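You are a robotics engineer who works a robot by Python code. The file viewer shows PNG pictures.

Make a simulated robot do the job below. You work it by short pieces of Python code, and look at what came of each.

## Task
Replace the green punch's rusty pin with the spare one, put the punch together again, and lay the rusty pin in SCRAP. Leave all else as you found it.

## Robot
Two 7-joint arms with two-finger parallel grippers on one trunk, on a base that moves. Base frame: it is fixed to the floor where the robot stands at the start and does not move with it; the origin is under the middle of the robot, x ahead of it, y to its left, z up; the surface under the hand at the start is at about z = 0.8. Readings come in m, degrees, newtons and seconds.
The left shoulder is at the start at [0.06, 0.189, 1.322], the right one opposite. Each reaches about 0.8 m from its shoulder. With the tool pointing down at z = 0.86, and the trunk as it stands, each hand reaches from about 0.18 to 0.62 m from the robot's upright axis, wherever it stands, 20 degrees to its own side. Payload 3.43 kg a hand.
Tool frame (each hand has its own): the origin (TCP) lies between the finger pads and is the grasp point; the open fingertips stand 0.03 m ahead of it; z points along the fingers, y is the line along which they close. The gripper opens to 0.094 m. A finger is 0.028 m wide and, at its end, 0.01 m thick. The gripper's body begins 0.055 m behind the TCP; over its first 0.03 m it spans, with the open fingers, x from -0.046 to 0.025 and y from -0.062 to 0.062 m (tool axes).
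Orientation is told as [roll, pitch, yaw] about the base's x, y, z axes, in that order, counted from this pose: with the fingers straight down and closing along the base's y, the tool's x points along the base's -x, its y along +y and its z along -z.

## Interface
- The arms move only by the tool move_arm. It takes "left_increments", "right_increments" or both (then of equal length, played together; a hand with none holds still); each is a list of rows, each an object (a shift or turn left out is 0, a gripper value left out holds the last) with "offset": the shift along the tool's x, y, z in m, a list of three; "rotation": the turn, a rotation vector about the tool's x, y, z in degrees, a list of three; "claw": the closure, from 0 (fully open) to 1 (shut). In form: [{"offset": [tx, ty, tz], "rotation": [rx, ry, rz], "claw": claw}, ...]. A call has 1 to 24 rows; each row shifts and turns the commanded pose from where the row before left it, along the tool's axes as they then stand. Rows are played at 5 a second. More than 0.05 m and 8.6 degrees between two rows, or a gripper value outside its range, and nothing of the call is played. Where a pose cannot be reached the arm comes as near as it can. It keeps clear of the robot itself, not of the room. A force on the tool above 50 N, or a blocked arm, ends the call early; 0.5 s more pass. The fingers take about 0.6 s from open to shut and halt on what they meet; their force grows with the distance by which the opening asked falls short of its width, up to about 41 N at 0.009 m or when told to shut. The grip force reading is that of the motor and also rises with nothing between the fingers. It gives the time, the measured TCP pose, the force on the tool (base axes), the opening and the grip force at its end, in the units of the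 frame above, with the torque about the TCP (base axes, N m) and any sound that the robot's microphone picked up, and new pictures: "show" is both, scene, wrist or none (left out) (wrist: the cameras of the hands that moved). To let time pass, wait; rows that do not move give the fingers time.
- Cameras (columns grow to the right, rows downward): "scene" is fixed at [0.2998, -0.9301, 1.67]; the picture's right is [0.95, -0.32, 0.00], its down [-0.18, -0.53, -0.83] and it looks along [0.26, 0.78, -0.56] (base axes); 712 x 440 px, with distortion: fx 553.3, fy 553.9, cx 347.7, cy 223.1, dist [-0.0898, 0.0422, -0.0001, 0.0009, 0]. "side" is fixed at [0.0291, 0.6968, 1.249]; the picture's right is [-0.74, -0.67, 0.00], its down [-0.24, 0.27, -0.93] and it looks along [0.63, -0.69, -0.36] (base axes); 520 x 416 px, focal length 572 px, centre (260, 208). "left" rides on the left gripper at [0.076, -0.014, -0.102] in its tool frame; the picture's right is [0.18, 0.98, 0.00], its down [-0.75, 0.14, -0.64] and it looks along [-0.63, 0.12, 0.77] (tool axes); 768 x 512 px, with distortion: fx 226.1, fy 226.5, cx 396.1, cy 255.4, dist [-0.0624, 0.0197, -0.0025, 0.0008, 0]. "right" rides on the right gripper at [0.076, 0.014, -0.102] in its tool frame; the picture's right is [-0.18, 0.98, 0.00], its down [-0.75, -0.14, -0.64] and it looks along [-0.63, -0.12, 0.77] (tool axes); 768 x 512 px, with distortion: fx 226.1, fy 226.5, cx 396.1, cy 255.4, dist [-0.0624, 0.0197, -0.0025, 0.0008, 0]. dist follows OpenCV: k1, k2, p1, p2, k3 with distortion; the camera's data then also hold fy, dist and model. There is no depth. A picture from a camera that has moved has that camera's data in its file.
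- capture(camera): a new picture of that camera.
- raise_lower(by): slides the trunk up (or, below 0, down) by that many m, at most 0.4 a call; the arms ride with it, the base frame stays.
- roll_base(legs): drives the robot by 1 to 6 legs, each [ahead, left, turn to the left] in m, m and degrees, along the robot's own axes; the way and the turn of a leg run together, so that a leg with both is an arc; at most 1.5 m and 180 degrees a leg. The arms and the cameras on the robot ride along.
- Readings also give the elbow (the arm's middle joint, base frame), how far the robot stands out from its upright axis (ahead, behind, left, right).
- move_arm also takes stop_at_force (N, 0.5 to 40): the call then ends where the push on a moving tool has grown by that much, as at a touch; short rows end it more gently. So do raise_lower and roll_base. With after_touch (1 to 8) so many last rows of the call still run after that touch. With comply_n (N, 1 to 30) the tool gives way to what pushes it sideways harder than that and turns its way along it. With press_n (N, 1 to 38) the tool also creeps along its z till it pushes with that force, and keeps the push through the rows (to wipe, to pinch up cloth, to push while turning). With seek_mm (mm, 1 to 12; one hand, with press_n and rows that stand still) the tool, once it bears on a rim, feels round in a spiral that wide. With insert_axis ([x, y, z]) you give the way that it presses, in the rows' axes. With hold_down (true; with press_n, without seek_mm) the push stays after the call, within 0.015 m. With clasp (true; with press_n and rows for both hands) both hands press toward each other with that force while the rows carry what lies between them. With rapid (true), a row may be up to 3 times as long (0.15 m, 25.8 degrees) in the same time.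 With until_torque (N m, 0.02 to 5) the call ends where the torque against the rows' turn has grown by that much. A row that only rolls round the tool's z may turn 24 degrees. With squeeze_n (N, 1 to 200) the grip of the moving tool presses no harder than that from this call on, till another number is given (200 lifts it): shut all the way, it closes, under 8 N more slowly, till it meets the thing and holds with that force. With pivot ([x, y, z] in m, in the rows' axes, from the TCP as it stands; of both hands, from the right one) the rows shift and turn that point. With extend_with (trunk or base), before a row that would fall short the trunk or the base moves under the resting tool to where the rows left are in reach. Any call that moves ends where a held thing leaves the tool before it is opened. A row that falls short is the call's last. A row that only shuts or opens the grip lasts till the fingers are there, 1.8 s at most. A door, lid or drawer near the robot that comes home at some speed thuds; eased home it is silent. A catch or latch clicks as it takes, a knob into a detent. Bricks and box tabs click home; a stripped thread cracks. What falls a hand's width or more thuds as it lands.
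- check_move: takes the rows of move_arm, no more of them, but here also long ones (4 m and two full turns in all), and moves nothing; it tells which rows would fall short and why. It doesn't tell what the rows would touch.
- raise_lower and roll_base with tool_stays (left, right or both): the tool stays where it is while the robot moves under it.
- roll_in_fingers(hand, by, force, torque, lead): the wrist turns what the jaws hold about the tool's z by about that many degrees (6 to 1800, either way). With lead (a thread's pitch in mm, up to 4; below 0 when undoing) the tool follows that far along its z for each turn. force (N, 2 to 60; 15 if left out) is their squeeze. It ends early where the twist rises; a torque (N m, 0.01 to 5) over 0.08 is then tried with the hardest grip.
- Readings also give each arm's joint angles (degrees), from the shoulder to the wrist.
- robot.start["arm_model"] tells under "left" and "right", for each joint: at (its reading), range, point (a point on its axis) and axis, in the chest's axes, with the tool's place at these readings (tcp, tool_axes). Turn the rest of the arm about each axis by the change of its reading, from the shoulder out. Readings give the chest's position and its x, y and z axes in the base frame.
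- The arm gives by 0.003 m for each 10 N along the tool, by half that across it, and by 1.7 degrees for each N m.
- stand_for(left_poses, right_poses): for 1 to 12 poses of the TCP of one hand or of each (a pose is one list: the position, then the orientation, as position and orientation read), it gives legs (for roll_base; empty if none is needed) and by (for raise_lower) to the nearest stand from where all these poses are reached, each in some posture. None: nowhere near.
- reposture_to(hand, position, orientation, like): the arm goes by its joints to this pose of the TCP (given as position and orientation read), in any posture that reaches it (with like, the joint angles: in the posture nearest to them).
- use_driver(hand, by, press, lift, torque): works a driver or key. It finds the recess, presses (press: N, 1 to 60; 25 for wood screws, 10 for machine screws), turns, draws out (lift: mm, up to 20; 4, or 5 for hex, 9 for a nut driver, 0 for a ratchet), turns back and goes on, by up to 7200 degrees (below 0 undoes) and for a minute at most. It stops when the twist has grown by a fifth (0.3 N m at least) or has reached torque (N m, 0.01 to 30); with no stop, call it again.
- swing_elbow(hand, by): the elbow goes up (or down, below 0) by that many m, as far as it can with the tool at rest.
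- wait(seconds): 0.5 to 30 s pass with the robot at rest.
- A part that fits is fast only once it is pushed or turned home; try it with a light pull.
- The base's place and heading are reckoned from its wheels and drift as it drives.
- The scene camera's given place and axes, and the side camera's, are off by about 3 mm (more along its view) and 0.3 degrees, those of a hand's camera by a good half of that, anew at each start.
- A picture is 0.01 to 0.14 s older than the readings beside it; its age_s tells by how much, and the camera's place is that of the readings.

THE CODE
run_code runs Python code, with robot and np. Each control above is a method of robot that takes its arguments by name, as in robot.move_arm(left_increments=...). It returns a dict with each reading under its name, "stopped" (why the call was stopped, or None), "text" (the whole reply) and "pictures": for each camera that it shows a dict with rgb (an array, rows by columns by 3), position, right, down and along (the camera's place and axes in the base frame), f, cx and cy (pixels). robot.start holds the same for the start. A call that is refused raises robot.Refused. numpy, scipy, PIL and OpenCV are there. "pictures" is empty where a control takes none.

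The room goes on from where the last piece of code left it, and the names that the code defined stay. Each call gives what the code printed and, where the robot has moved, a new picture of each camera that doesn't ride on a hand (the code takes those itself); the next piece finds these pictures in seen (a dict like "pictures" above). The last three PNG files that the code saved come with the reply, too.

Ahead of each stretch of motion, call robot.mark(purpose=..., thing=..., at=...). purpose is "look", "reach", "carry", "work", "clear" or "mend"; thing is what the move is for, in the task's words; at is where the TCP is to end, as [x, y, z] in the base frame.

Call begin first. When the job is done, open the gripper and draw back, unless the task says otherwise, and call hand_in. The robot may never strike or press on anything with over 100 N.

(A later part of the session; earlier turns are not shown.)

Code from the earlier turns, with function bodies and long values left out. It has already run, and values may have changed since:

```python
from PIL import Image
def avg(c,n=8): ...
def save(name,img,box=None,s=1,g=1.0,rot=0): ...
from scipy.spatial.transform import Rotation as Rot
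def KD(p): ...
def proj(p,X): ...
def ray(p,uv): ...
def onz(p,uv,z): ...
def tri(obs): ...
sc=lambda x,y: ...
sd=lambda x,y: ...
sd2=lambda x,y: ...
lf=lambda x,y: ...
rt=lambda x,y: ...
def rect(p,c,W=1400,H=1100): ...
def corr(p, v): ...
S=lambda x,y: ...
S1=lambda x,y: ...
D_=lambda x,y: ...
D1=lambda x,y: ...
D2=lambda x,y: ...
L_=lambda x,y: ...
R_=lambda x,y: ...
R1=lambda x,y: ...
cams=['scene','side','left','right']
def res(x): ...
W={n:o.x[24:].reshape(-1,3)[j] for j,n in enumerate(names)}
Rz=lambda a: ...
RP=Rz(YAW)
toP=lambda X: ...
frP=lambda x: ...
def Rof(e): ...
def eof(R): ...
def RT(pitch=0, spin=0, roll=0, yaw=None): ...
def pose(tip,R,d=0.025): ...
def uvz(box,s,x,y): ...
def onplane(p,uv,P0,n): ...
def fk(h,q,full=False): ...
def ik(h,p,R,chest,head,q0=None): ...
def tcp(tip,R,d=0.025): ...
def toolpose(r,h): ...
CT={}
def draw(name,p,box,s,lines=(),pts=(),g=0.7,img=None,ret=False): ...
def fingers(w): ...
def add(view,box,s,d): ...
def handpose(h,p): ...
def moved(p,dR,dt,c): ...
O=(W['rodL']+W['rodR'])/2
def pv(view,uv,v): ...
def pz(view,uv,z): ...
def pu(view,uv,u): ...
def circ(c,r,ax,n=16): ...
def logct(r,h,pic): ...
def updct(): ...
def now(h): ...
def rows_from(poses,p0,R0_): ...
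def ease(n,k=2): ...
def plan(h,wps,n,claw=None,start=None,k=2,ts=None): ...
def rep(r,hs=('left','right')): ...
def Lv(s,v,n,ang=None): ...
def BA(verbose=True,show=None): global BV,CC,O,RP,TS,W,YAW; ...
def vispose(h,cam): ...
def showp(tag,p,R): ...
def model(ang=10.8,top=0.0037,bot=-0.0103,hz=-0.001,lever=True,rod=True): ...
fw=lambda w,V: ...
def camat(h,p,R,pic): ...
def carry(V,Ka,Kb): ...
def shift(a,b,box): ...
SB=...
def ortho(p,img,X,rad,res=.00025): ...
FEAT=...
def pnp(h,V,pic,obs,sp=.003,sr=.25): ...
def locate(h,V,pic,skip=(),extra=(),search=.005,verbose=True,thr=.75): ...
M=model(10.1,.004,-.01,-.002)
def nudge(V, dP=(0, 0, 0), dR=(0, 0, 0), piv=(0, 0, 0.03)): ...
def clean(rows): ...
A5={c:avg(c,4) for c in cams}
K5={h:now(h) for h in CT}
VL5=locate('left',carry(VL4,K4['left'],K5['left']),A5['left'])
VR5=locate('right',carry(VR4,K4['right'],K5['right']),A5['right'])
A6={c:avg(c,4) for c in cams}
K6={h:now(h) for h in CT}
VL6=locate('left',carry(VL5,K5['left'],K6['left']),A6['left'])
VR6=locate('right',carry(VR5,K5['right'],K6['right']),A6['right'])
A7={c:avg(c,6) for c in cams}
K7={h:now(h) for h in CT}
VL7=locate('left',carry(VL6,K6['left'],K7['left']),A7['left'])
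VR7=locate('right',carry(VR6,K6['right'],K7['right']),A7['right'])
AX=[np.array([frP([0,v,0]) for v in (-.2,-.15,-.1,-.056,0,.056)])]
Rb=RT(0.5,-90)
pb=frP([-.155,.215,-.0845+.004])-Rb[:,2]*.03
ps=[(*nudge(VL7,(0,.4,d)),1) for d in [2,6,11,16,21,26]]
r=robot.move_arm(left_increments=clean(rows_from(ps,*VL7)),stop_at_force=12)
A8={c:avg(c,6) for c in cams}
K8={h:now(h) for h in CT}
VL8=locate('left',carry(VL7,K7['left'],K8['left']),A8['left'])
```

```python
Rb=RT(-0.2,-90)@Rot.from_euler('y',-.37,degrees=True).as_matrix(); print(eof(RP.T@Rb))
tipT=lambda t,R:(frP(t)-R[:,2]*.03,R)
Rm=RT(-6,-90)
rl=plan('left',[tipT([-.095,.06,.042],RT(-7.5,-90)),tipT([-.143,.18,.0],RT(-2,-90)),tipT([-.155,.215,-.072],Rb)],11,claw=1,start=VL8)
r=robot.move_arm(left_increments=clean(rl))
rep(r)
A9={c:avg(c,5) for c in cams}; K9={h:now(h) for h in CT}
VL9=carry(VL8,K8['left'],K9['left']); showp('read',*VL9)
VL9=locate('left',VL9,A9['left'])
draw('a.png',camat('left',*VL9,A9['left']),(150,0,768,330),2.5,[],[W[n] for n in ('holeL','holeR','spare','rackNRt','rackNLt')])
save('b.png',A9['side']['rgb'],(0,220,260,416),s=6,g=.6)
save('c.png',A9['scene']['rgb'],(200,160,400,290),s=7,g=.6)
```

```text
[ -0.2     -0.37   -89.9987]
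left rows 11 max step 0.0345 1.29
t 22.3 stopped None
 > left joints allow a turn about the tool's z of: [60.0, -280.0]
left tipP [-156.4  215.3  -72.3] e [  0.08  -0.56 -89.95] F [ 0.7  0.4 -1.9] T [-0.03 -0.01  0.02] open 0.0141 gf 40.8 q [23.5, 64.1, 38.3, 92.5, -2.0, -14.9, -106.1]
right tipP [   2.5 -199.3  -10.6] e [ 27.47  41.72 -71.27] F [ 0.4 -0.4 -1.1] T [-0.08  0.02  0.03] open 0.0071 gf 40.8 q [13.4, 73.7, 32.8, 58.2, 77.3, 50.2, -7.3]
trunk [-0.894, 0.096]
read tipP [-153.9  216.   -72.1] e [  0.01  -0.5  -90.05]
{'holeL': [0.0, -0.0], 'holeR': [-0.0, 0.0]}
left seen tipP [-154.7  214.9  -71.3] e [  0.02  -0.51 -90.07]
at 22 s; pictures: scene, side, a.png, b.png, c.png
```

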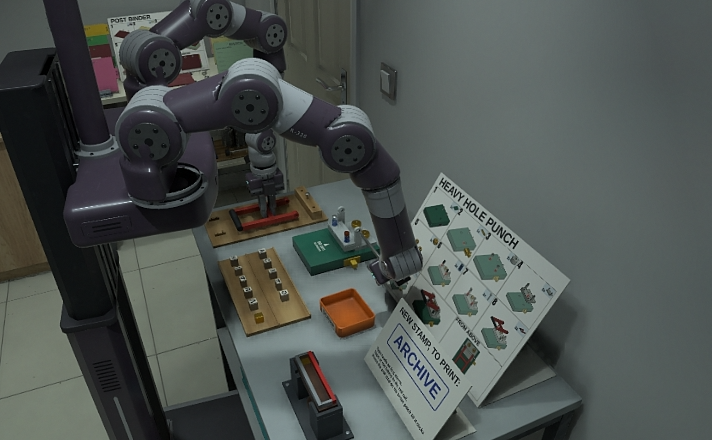

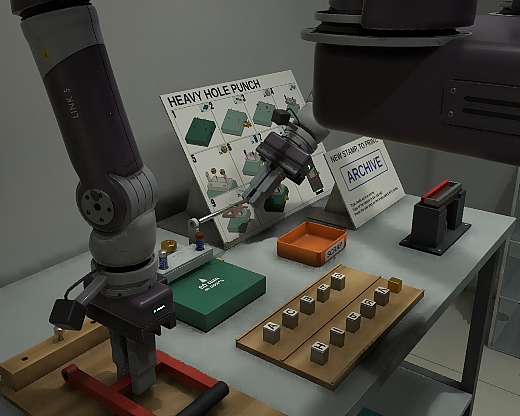

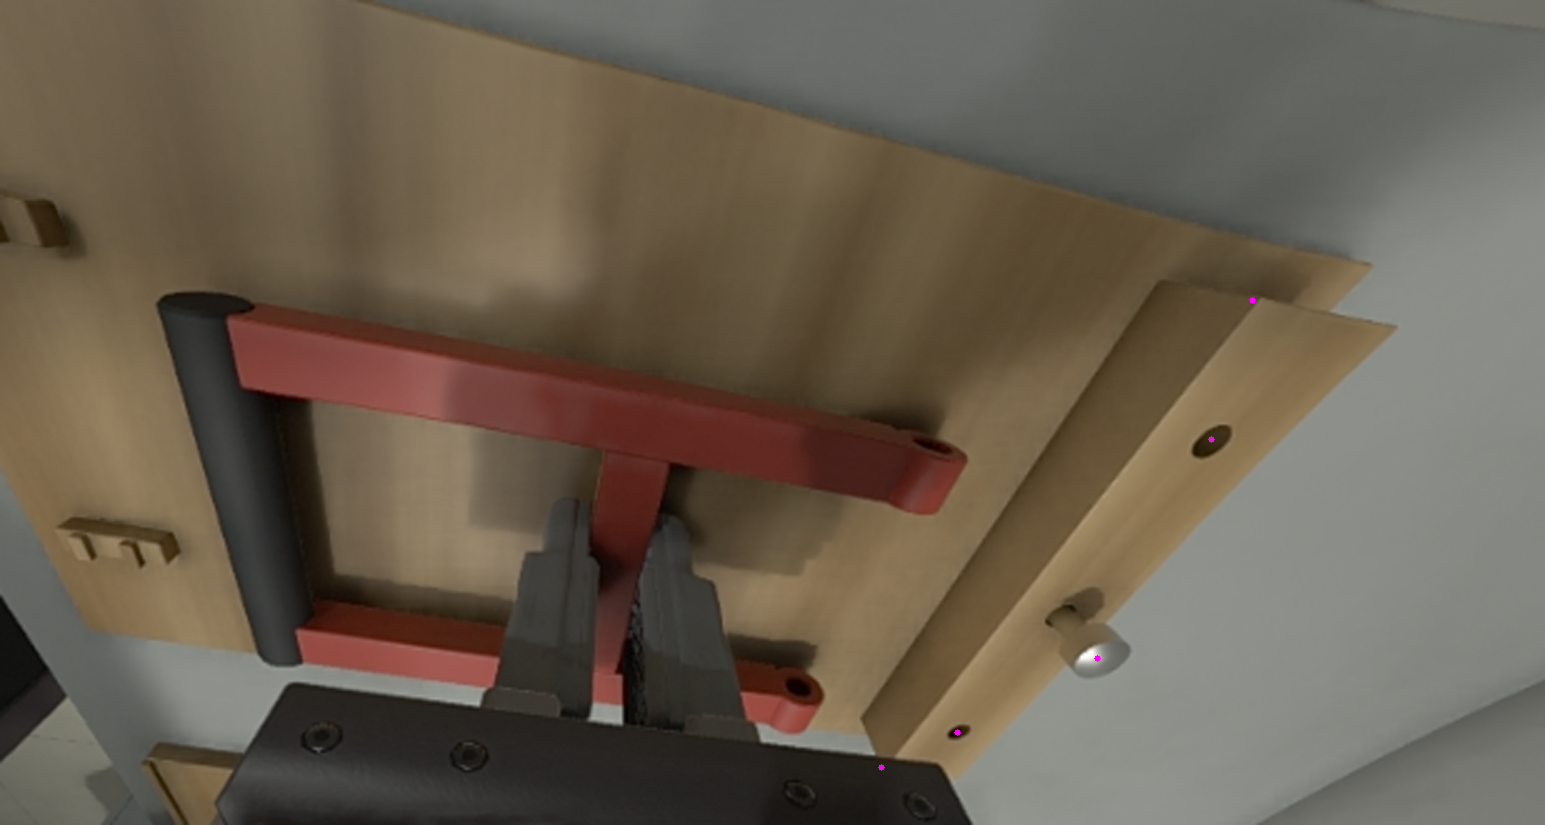

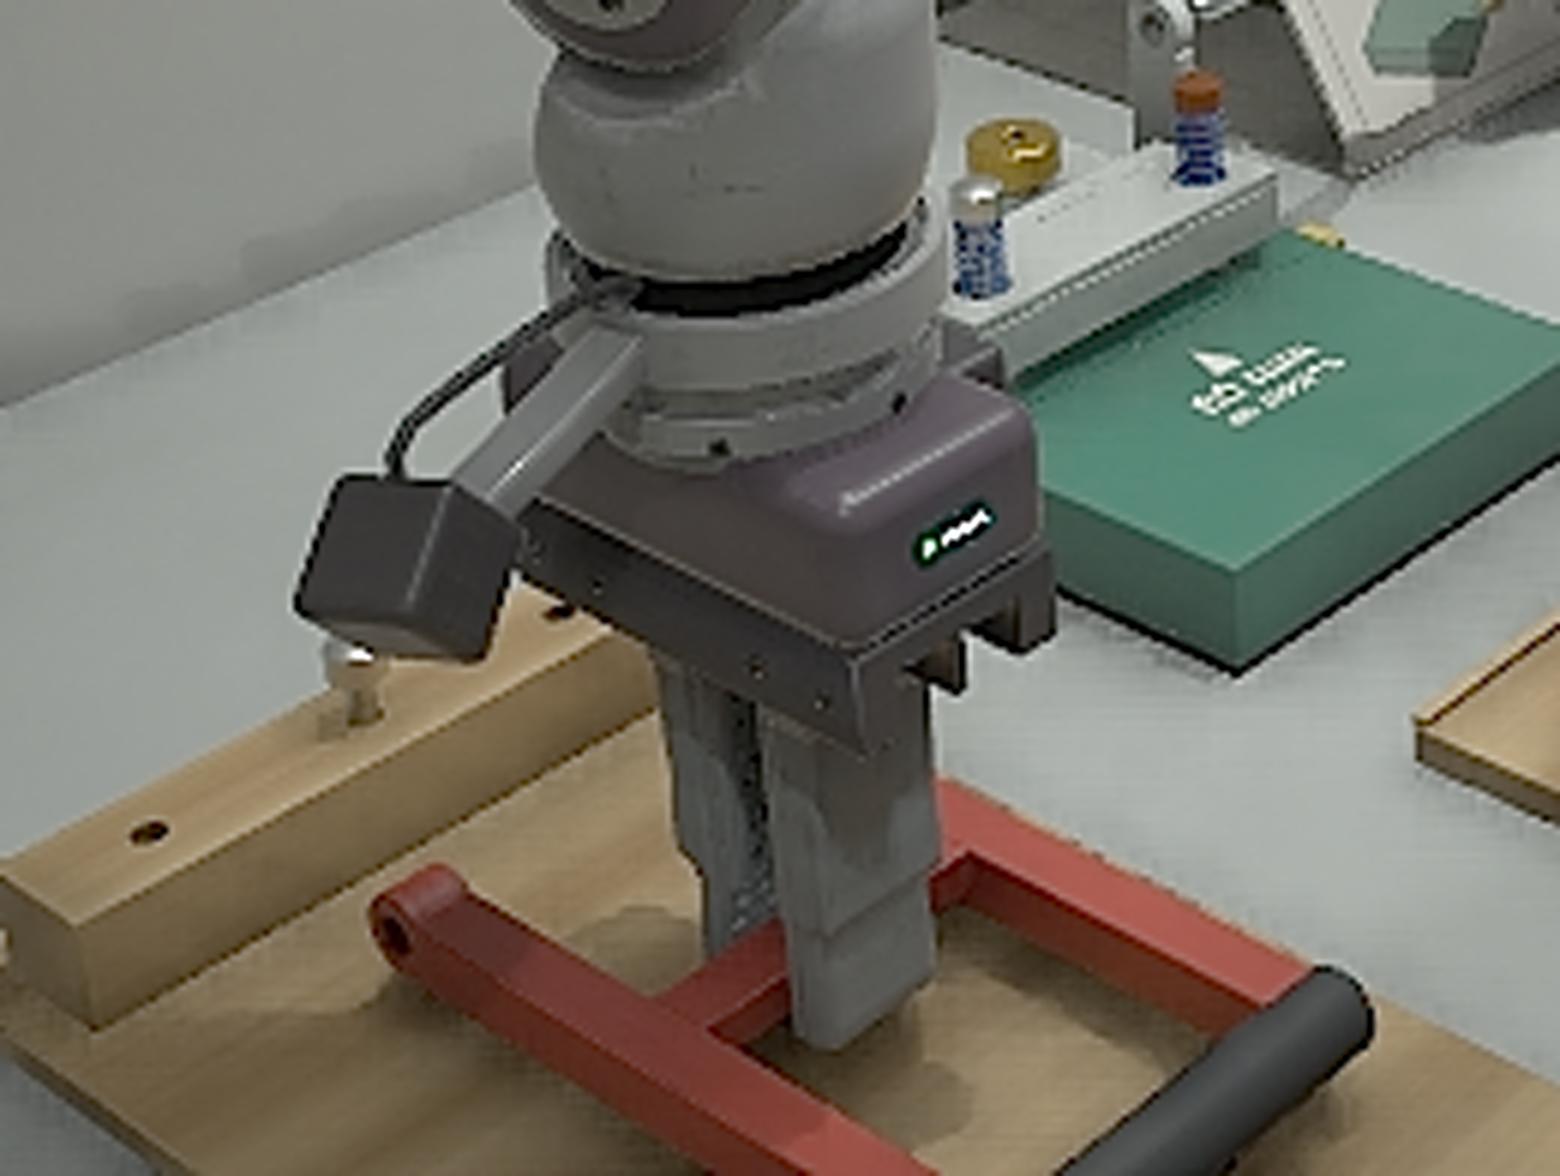

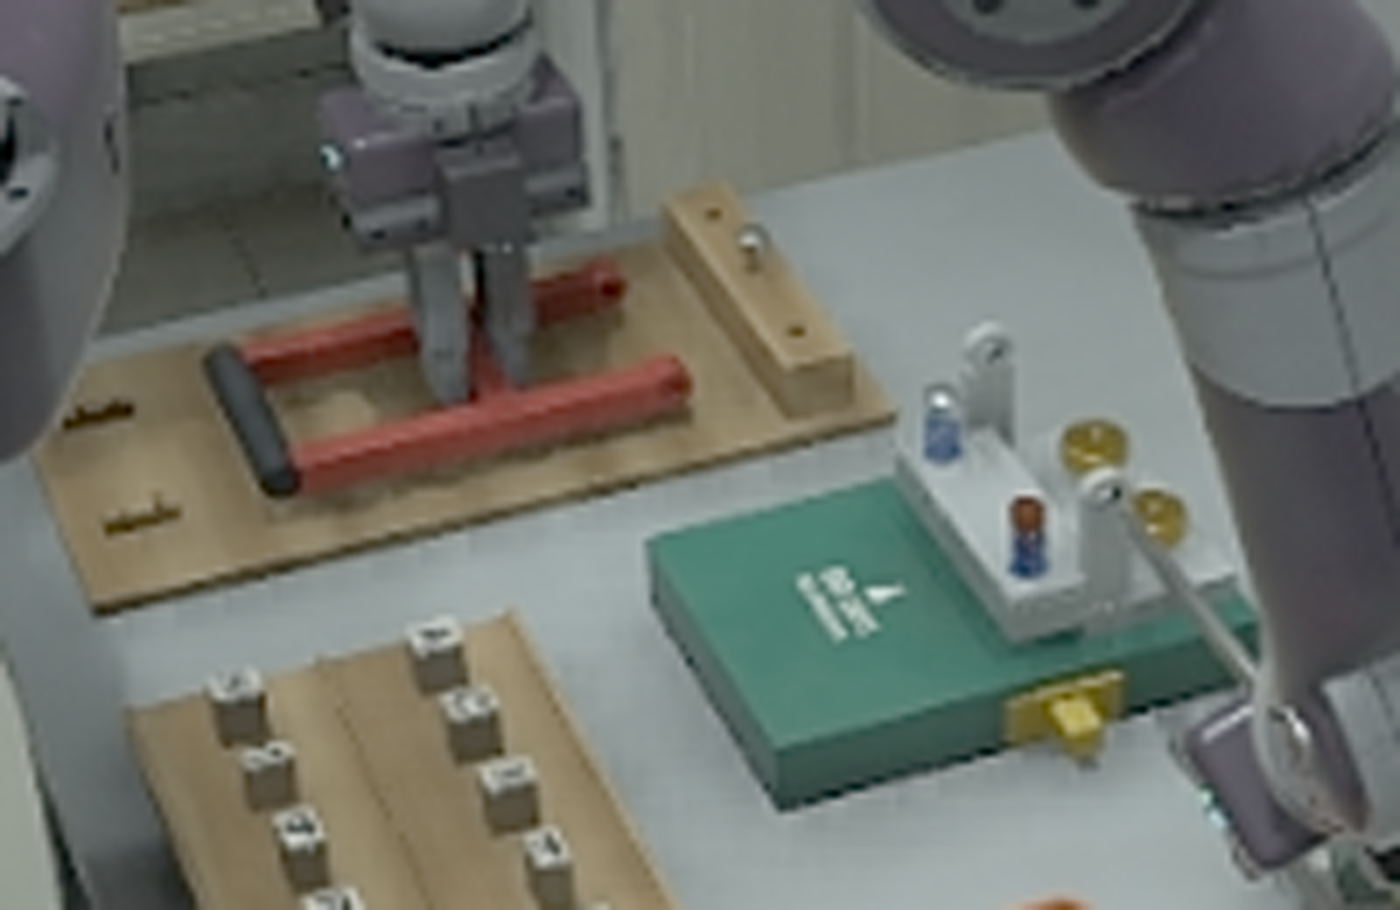

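```python
ps=[(*nudge(VL9,(0,0,-d),(0.1,0.15,0)),1) for d in [3.5,6.5,8.5,9.7,10.7,11.7,12.7,13.7]]
r=robot.move_arm(left_increments=clean(rows_from(ps,*VL9)),stop_at_force=3)
rep(r,['left'])
A10={c:avg(c,5) for c in ['left','side']}; K10={h:now(h) for h in CT}
VL10=carry(VL9,K9['left'],K10['left']); showp('read',*VL10)
VL10=locate('left',VL10,A10['left'])
LB={'bossL':(505,168,542,210),'bossR':(455,262,484,297),'handleL':(210,113,255,160),'xL':(385,172,425,195)}
for k,b in LB.items(): print(k,[shift(A9['left']['rgb'],A['left']['rgb'],b) for A in (A7,A8,A10)])
save('a.png',A10['left']['rgb'],(520,140,720,310),s=7,g=.8)
```

```text
t 23.9 stopped stopped in row 5 (left hand): the force on the tool changed by as much as was asked; the commanded pose now lies on the row's line, as far along as the tool got
 > left joints allow a turn about the tool's z of: [60.0, -280.0]
 > stopped in row 5 (left hand): the force on the tool changed by as much as was asked; the commanded pose now lies on the row's line, as far along as the tool got
left tipP [-156.6  215.1  -81.1] e [  0.18  -0.35 -90.04] F [-0.3 -0.1  0. ] T [ 0.05 -0.04  0.  ] open 0.0141 gf 41.3 q [23.5, 65.9, 38.2, 90.8, -1.7, -14.9, -106.5]
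trunk [-0.894, 0.096]
read tipP [-154.8  214.7  -80. ] e [  0.12  -0.3  -90.17]
{'bflt': [-0.3, 0.6], 'holeL': [-0.0, -0.0], 'holeR': [0.2, -0.2]}
left seen tipP [-154.9  216.3  -79.6] e [  0.22  -0.51 -90.45]
bossL [(array([-0.81,  0.8 ], dtype=float32), 0.701), (array([4.07, 6.82], dtype=float32), 0.794), (array([0.57, 0.02], dtype=float32), 0.966)]
bossR [(array([-0.6 ,  0.02], dtype=float32), 0.93), (array([-3.49, -3.39], dtype=float32), 0.56), (array([0.57, 0.5 ], dtype=float32), 0.936)]
handleL [(array([-0.26, -0.01], dtype=float32), 0.882), (array([-0.59, -0.02], dtype=float32), 0.743), (array([ 0.14, -0.21], dtype=float32), 0.99)]
xL [(array([6.81, 1.54], dtype=float32), 0.505), (array([-2.83, -9.29], dtype=float32), 0.336), (array([-0.1 , -0.06], dtype=float32), 0.975)]
at 24 s; pictures: scene, side, a.png
```

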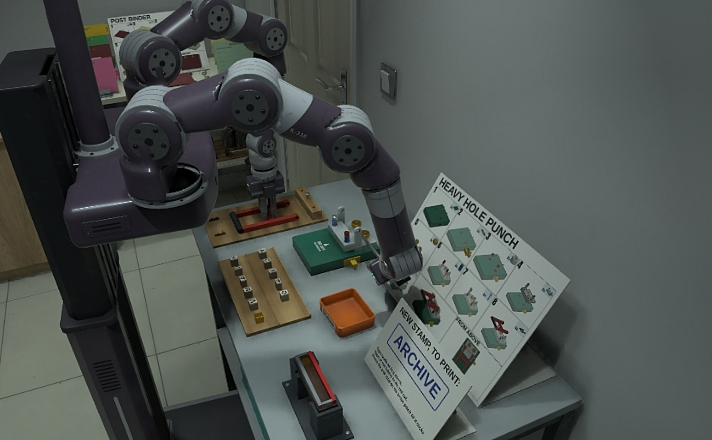

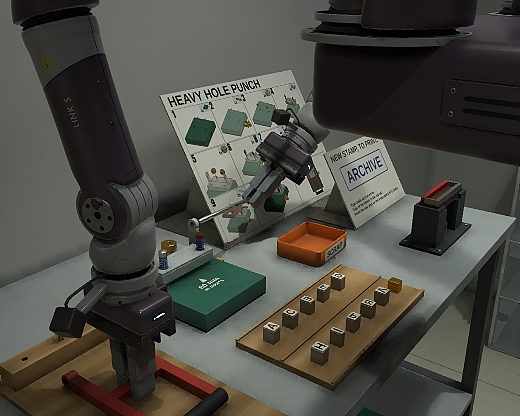

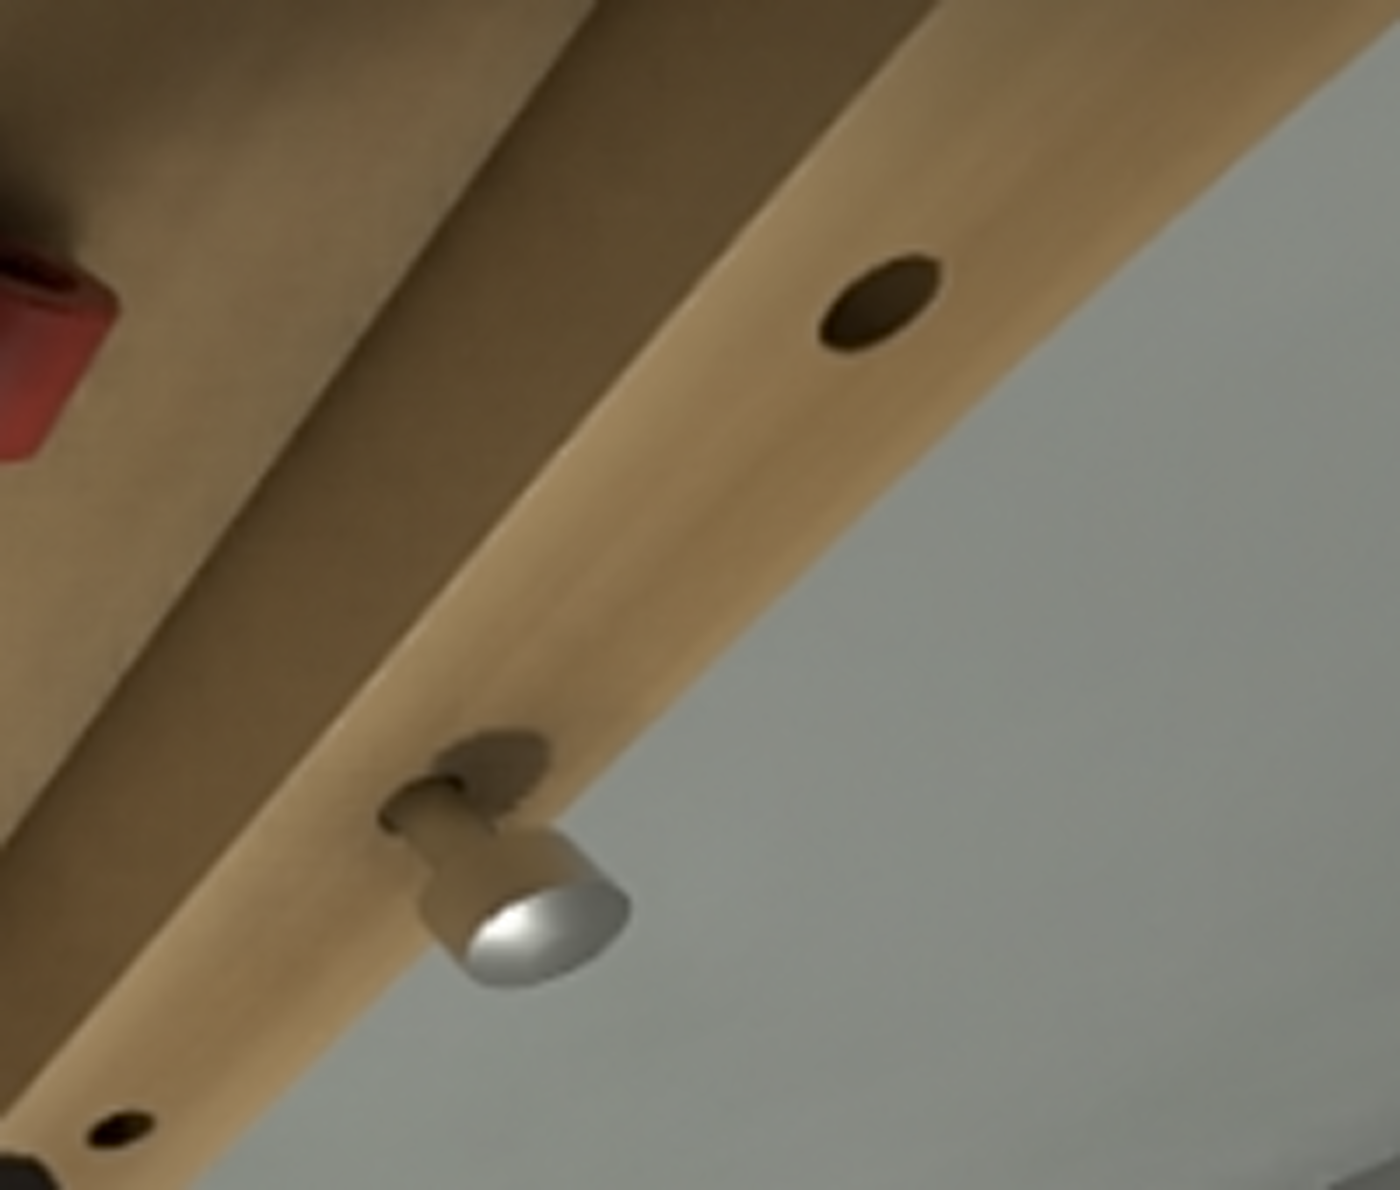

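```python
VL10=locate('left',carry(VL9,K9['left'],K10['left']),A10['left'],skip=['bflt'])
def pinm(u,v,zt,hh=.007,rh=.006,zb=None):
    L=[circ([u,v,zt],rh,'z',24),circ([u,v,zt-hh],rh,'z',24)]
    if zb is not None: L+=[circ([u,v,zb],.003,'z',24)]
    return [np.array([frP(x) for x in l]) for l in L]
def crop(cam,X,half,s,lines,img=None,g=.7):
    c=proj(cam,X)[0]; H_,W_=cam['rgb'].shape[:2]
    x0=int(np.clip(c[0]-half,0,W_-2*half)); y0=int(np.clip(c[1]-half,0,H_-2*half)); print('box',(x0,y0),s)
    return draw(None,cam,(x0,y0,x0+2*half,y0+2*half),s,lines,img=img,ret=True,g=g)
def mosaic(name,ims,cols=3):
    ims=list(ims)
    while len(ims)%cols: ims.append(np.zeros_like(ims[0]))
    Image.fromarray(np.concatenate([np.concatenate(ims[i:i+cols],1) for i in range(0,len(ims),cols)],0)).save(name)
Ms=pinm(-.031,.227,-.0392,zb=-.057); Xs=frP([-.031,.227,-.046])
mosaic('a.png',[crop(camat('left',*VL10,A10['left']),Xs,25,10,Ms),crop(camat('left',*VL9,A9['left']),Xs,25,10,Ms),crop(BV['side'],Xs,12,500/24,Ms),crop(BV['L1'],Xs,12,500/24,Ms),crop(BV['R1'],Xs,12,500/24,Ms),crop(BV['scene'],Xs,8,500/16,Ms)])
Mr=pinm(-.0237,-.04,-.007,zb=-.037)+pinm(-.0237,.04,-.007,zb=-.037); Xr=frP([-.0237,-.04,-.02]); Xl=frP([-.0237,.04,-.02])
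mosaic('b.png',[crop(camat('left',*VL8,A8['left']),Xr,25,10,Mr),crop(camat('left',*VL8,A8['left']),Xl,25,10,Mr),crop(BV['side'],Xr,14,500/28,Mr,A9['side']['rgb']),crop(BV['side'],Xl,14,500/28,Mr,A9['side']['rgb']),crop(camat('right',*VR7,A8['right']),Xr,30,500/60,Mr),crop(camat('right',*VR6,A6['right']),Xr,25,10,Mr)])
print('tray',[toP(onz(BV['scene'],uvz((270,170),7,*q),O[2]-.061)) for q in [(352,905),(580,830),(735,1020),(485,1110)]])
print('tray',[toP(onz(BV['R1'],uvz((0,0),2,*q),O[2]-.061)) for q in [(724,257),(764,358),(661,394),(611,305)]])
```

```text
{'holeL': [0.0, -0.0], 'holeR': [-0.0, 0.0]}
left seen tipP [-154.8  215.8  -79.5] e [  0.13  -0.29 -90.16]
box (565, 240) 10
box (558, 231) 10
box (47, 319) 20.833333333333332
box (360, 149) 20.833333333333332
box (619, 125) 20.833333333333332
box (299, 186) 31.25
box (414, 216) 10
box (446, 132) 10
box (185, 225) 17.857142857142858
box (148, 243) 17.857142857142858
box (300, 0) 8.333333333333334
box (312, 50) 10
tray [array([-0.1546, -0.1884, -0.061 ]), array([-0.0722, -0.1844, -0.061 ]), array([-0.0652, -0.2865, -0.061 ]), array([-0.1517, -0.2912, -0.061 ])]
tray [array([-0.1585, -0.1876, -0.061 ]), array([-0.0714, -0.183 , -0.061 ]), array([-0.0663, -0.2883, -0.061 ]), array([-0.1523, -0.2928, -0.061 ])]
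at 24 s; pictures: a.png, b.png
```

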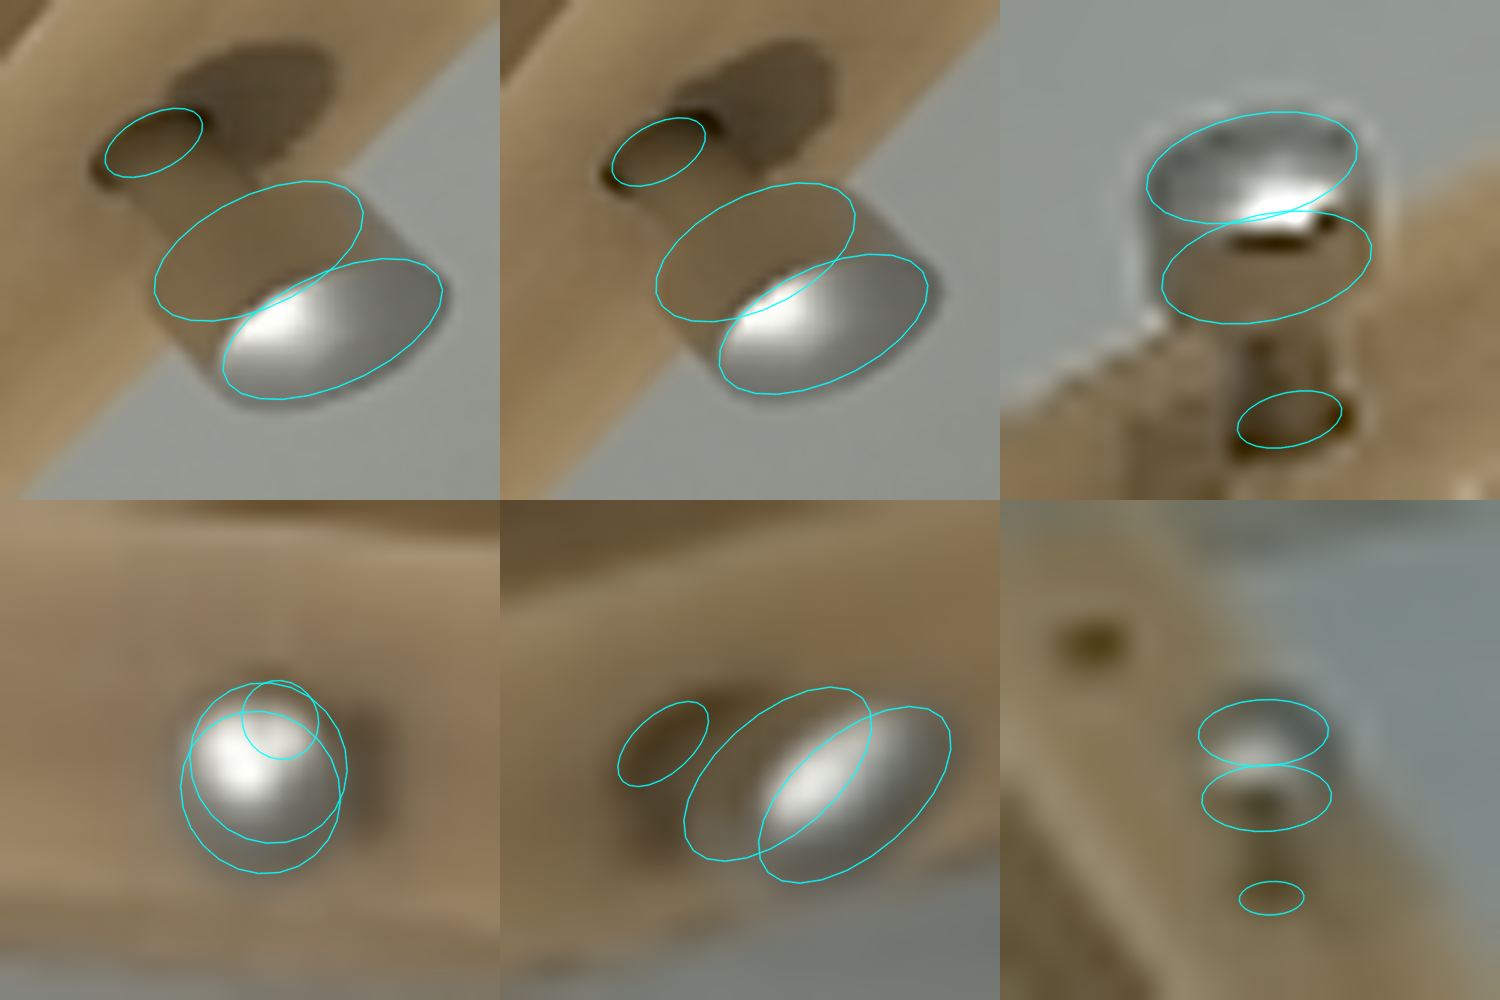

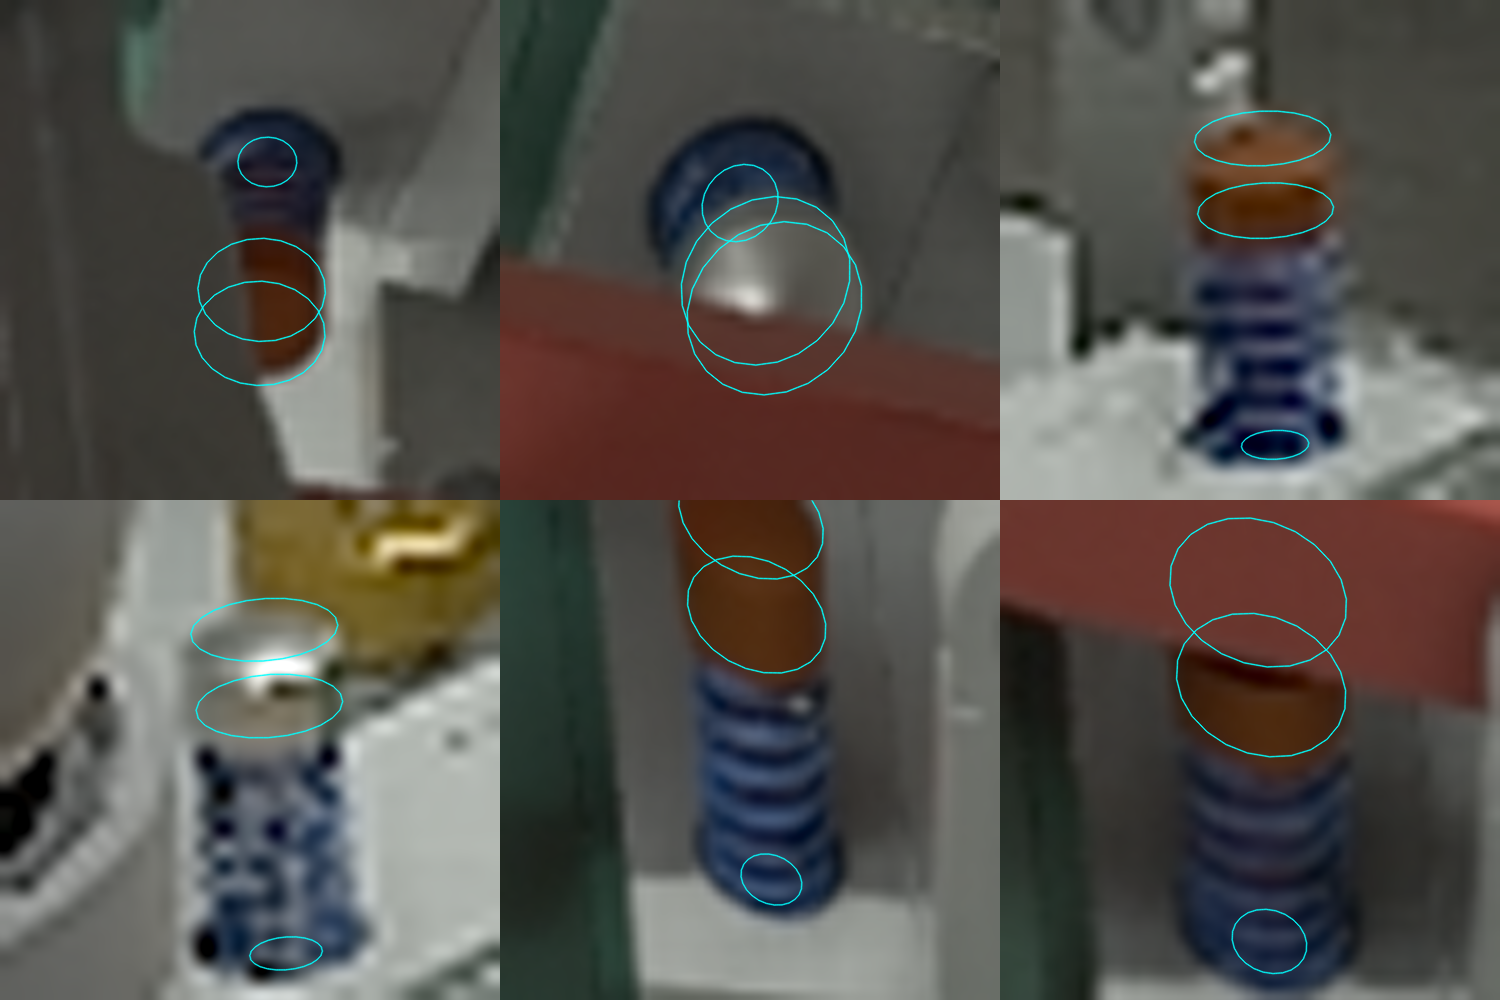

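```python
VLboard=VL10; KLboard=K10['left']
Rp=RT(0,-45); PIN=np.array([-.0237,-.04])
robot.mark(purpose="clear",thing="green punch's lever",at=(VL10[0]+[0,0,.02]).tolist())
r=robot.move_arm(left_increments=[{'claw':.8},{'claw':.73}])
print(r['left_opening'],r['left_contact_force'])
A10b={'left':avg('left',5)}; K10b=now('left')
for k,b in LB.items(): print(k,shift(A10['left']['rgb'],A10b['left']['rgb'],b))
print('hole',shift(A10['left']['rgb'],A10b['left']['rgb'],(632,170,660,196)))
robot.mark(purpose="reach",thing="rusty pin",at=tipT([*PIN,-.0148],Rp)[0].tolist())
rl=plan('left',[tipT([-.155,.2158,-.052],VL10[1]),tipT([-.11,.13,.022],RT(0,-73)),tipT([-.04,-.012,.034],RT(0,-50)),tipT([*PIN,.012],Rp)],14,claw=.73,start=VL10,ts=[0,.15,.48,.84,1])
r=robot.move_arm(left_increments=clean(rl))
rep(r)
A11={c:avg(c,6) for c in cams}; K11={h:now(h) for h in CT}
VL11=carry(VL10,K10['left'],K11['left']); showp('read',*VL11)
VL11=locate('left',VL11,A11['left'],search=.007)
Mr=pinm(*PIN,-.0092,rh=.0065,zb=-.036)+pinm(-.0237,.04,-.0092,rh=.0065,zb=-.036)
draw('a.png',camat('left',*VL11,A11['left']),(260,60,560,290),5,Mr+fw(r['left_opening'],VL11))
draw('b.png',BV['side'],(125,185,285,295),9,Mr+fw(r['left_opening'],VL11),img=A11['side']['rgb'],g=.55)
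```

```text
0.0258 [1.3, -0.7, 1.1]
bossL (array([ 0.3, -1.9], dtype=float32), 0.986)
bossR (array([ 0.53, -0.98], dtype=float32), 0.834)
handleL (array([-0.78, -2.92], dtype=float32), 0.994)
xL (array([-0.89, -2.55], dtype=float32), 0.919)
hole (array([ 1.25, -2.41], dtype=float32), 0.994)
left rows 14 max step 0.0421 5.32
t 28.8 stopped None
 > left joints allow a turn about the tool's z of: [150.0, -190.0]
left tipP [-22.8 -41.2  10.3] e [ -0.04   0.38 -45.1 ] F [-0.9  0.2 -0.4] T [ 0.01 -0.    0.  ] open 0.0256 gf 0.0 q [-19.9, 63.6, 17.1, 82.8, 0.1, 16.8, -20.0]
right tipP [   2.9 -199.7  -10.6] e [ 27.5   41.81 -71.29] F [-0.2 -0.8  0.2] T [-0.03 -0.02 -0.04] open 0.0071 gf 40.9 q [13.4, 73.6, 32.9, 58.2, 77.3, 50.1, -7.4]
trunk [-0.894, 0.096]
read tipP [-21.4 -40.9  11.6] e [ -0.03   0.46 -45.21]
{'nutL': [-1.5, 0.2], 'bnrt': [0.0, 0.0], 'bflt': [0.2, -0.3]}
left seen tipP [-24.  -39.2  10.9] e [  0.01   0.53 -44.4 ]
at 29 s; pictures: scene, side, a.png, b.png
```

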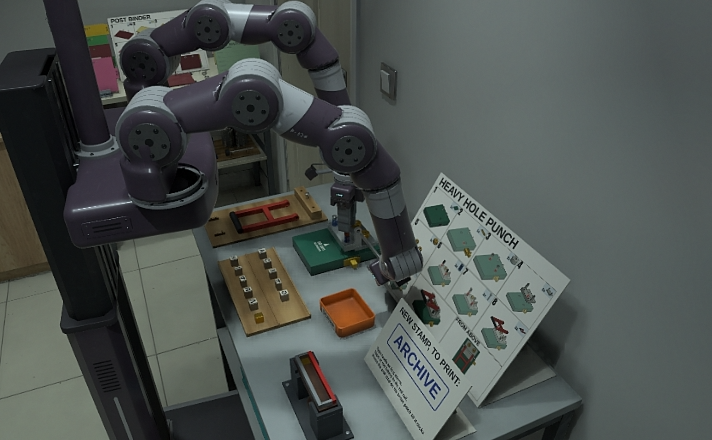

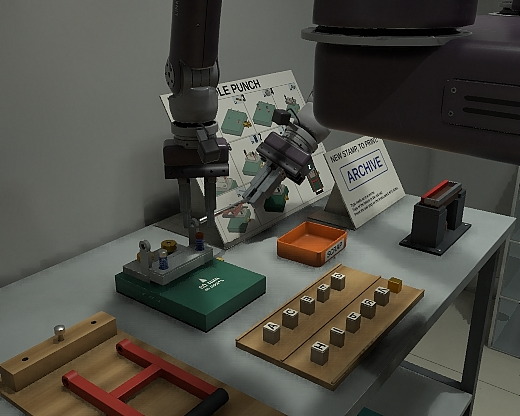

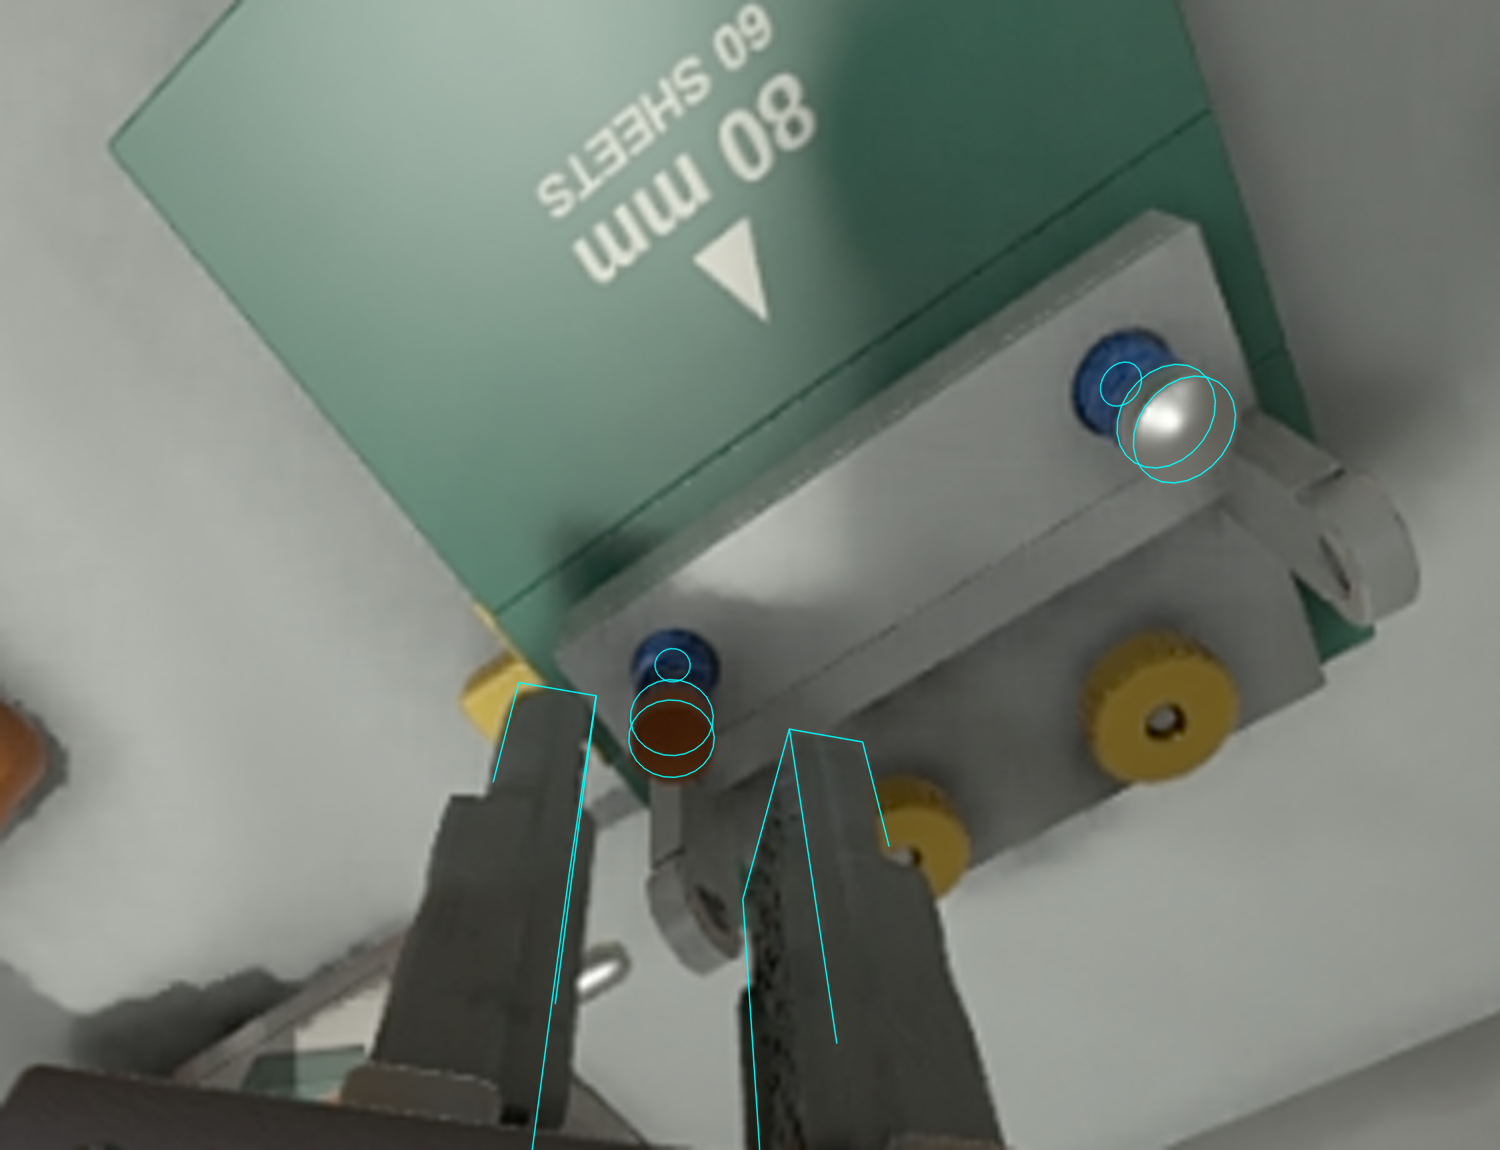

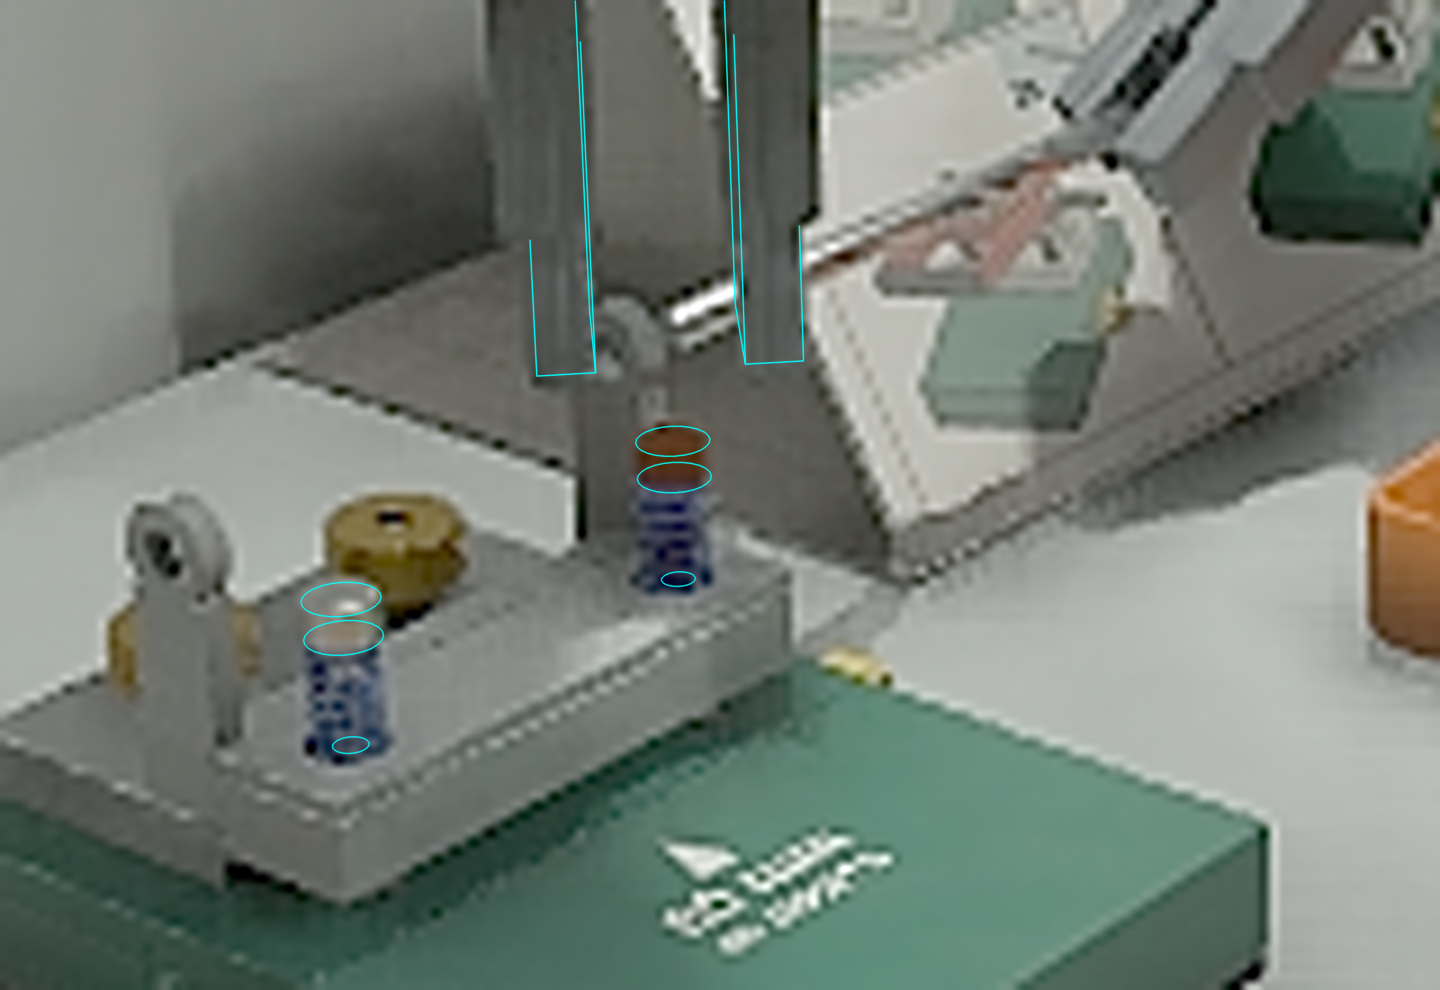

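```python
ex={'bnrt':(108,146),'nutL':(1165,721),'sprL':(1124,383),'sprR':(675,669),'bflt':(1376,635),'hfl':(1326,684),'hnr':(555,652)}
V0=carry(VL10,K10['left'],K11['left'])
VL11,res=pnp('left',V0,A11['left'],[(W[n],uvz((260,60),5,*q)) for n,q in ex.items()]); print(res); showp('L',*VL11)
c11=camat('left',*VL11,A11['left'])
for q in [(768,323),(692,259),(749,216)]: print(toP(onz(c11,uvz((260,60),5,*q),O[2]-.062))*1e3)
for q in [(488,752),(459,691),(515,682)]: print(toP(onz(BV['R1'],uvz((425,65),8,*q),O[2]-.062))*1e3)
print('rod tip',[ (toP(X)*1e3,e) for X,e in [tri([(c11,uvz((260,60),5,622,958)),(BV['side'],uvz((125,185),9,672,322))])]])
draw('a.png',c11,(0,0,768,330),2,Mr,[W[n] for n in FEAT])
draw('b.png',c11,(355,165,455,265),12,Mr+AX,g=.55)
save('c.png',A11['side']['rgb'],(175,205,225,260),s=22,g=.45)
```

```text
[[ 0.1002 -0.0161]
 [ 0.0221  0.004 ]
 [ 0.0059 -0.0196]
 [ 0.0862  0.5674]
 [-0.518   0.1538]
 [ 0.541  -0.2219]
 [-0.2883 -0.3304]]
L tipP [-24.7 -39.3   9.7] e [ -0.02   0.43 -45.27]
[-55.0937  -0.0837 -62.    ]
[-69.5747  -5.1515 -62.    ]
[-69.3683   5.3778 -62.    ]
[-55.3393   0.5502 -62.    ]
[-69.8569  -4.8704 -62.    ]
[-68.5377   6.7783 -62.    ]
rod tip [(array([  0.2724, -66.8077,  -1.5639]), [array([0.5, 0.1]), array([0.2, 0. ])])]
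at 29 s; pictures: a.png, b.png, c.png
```

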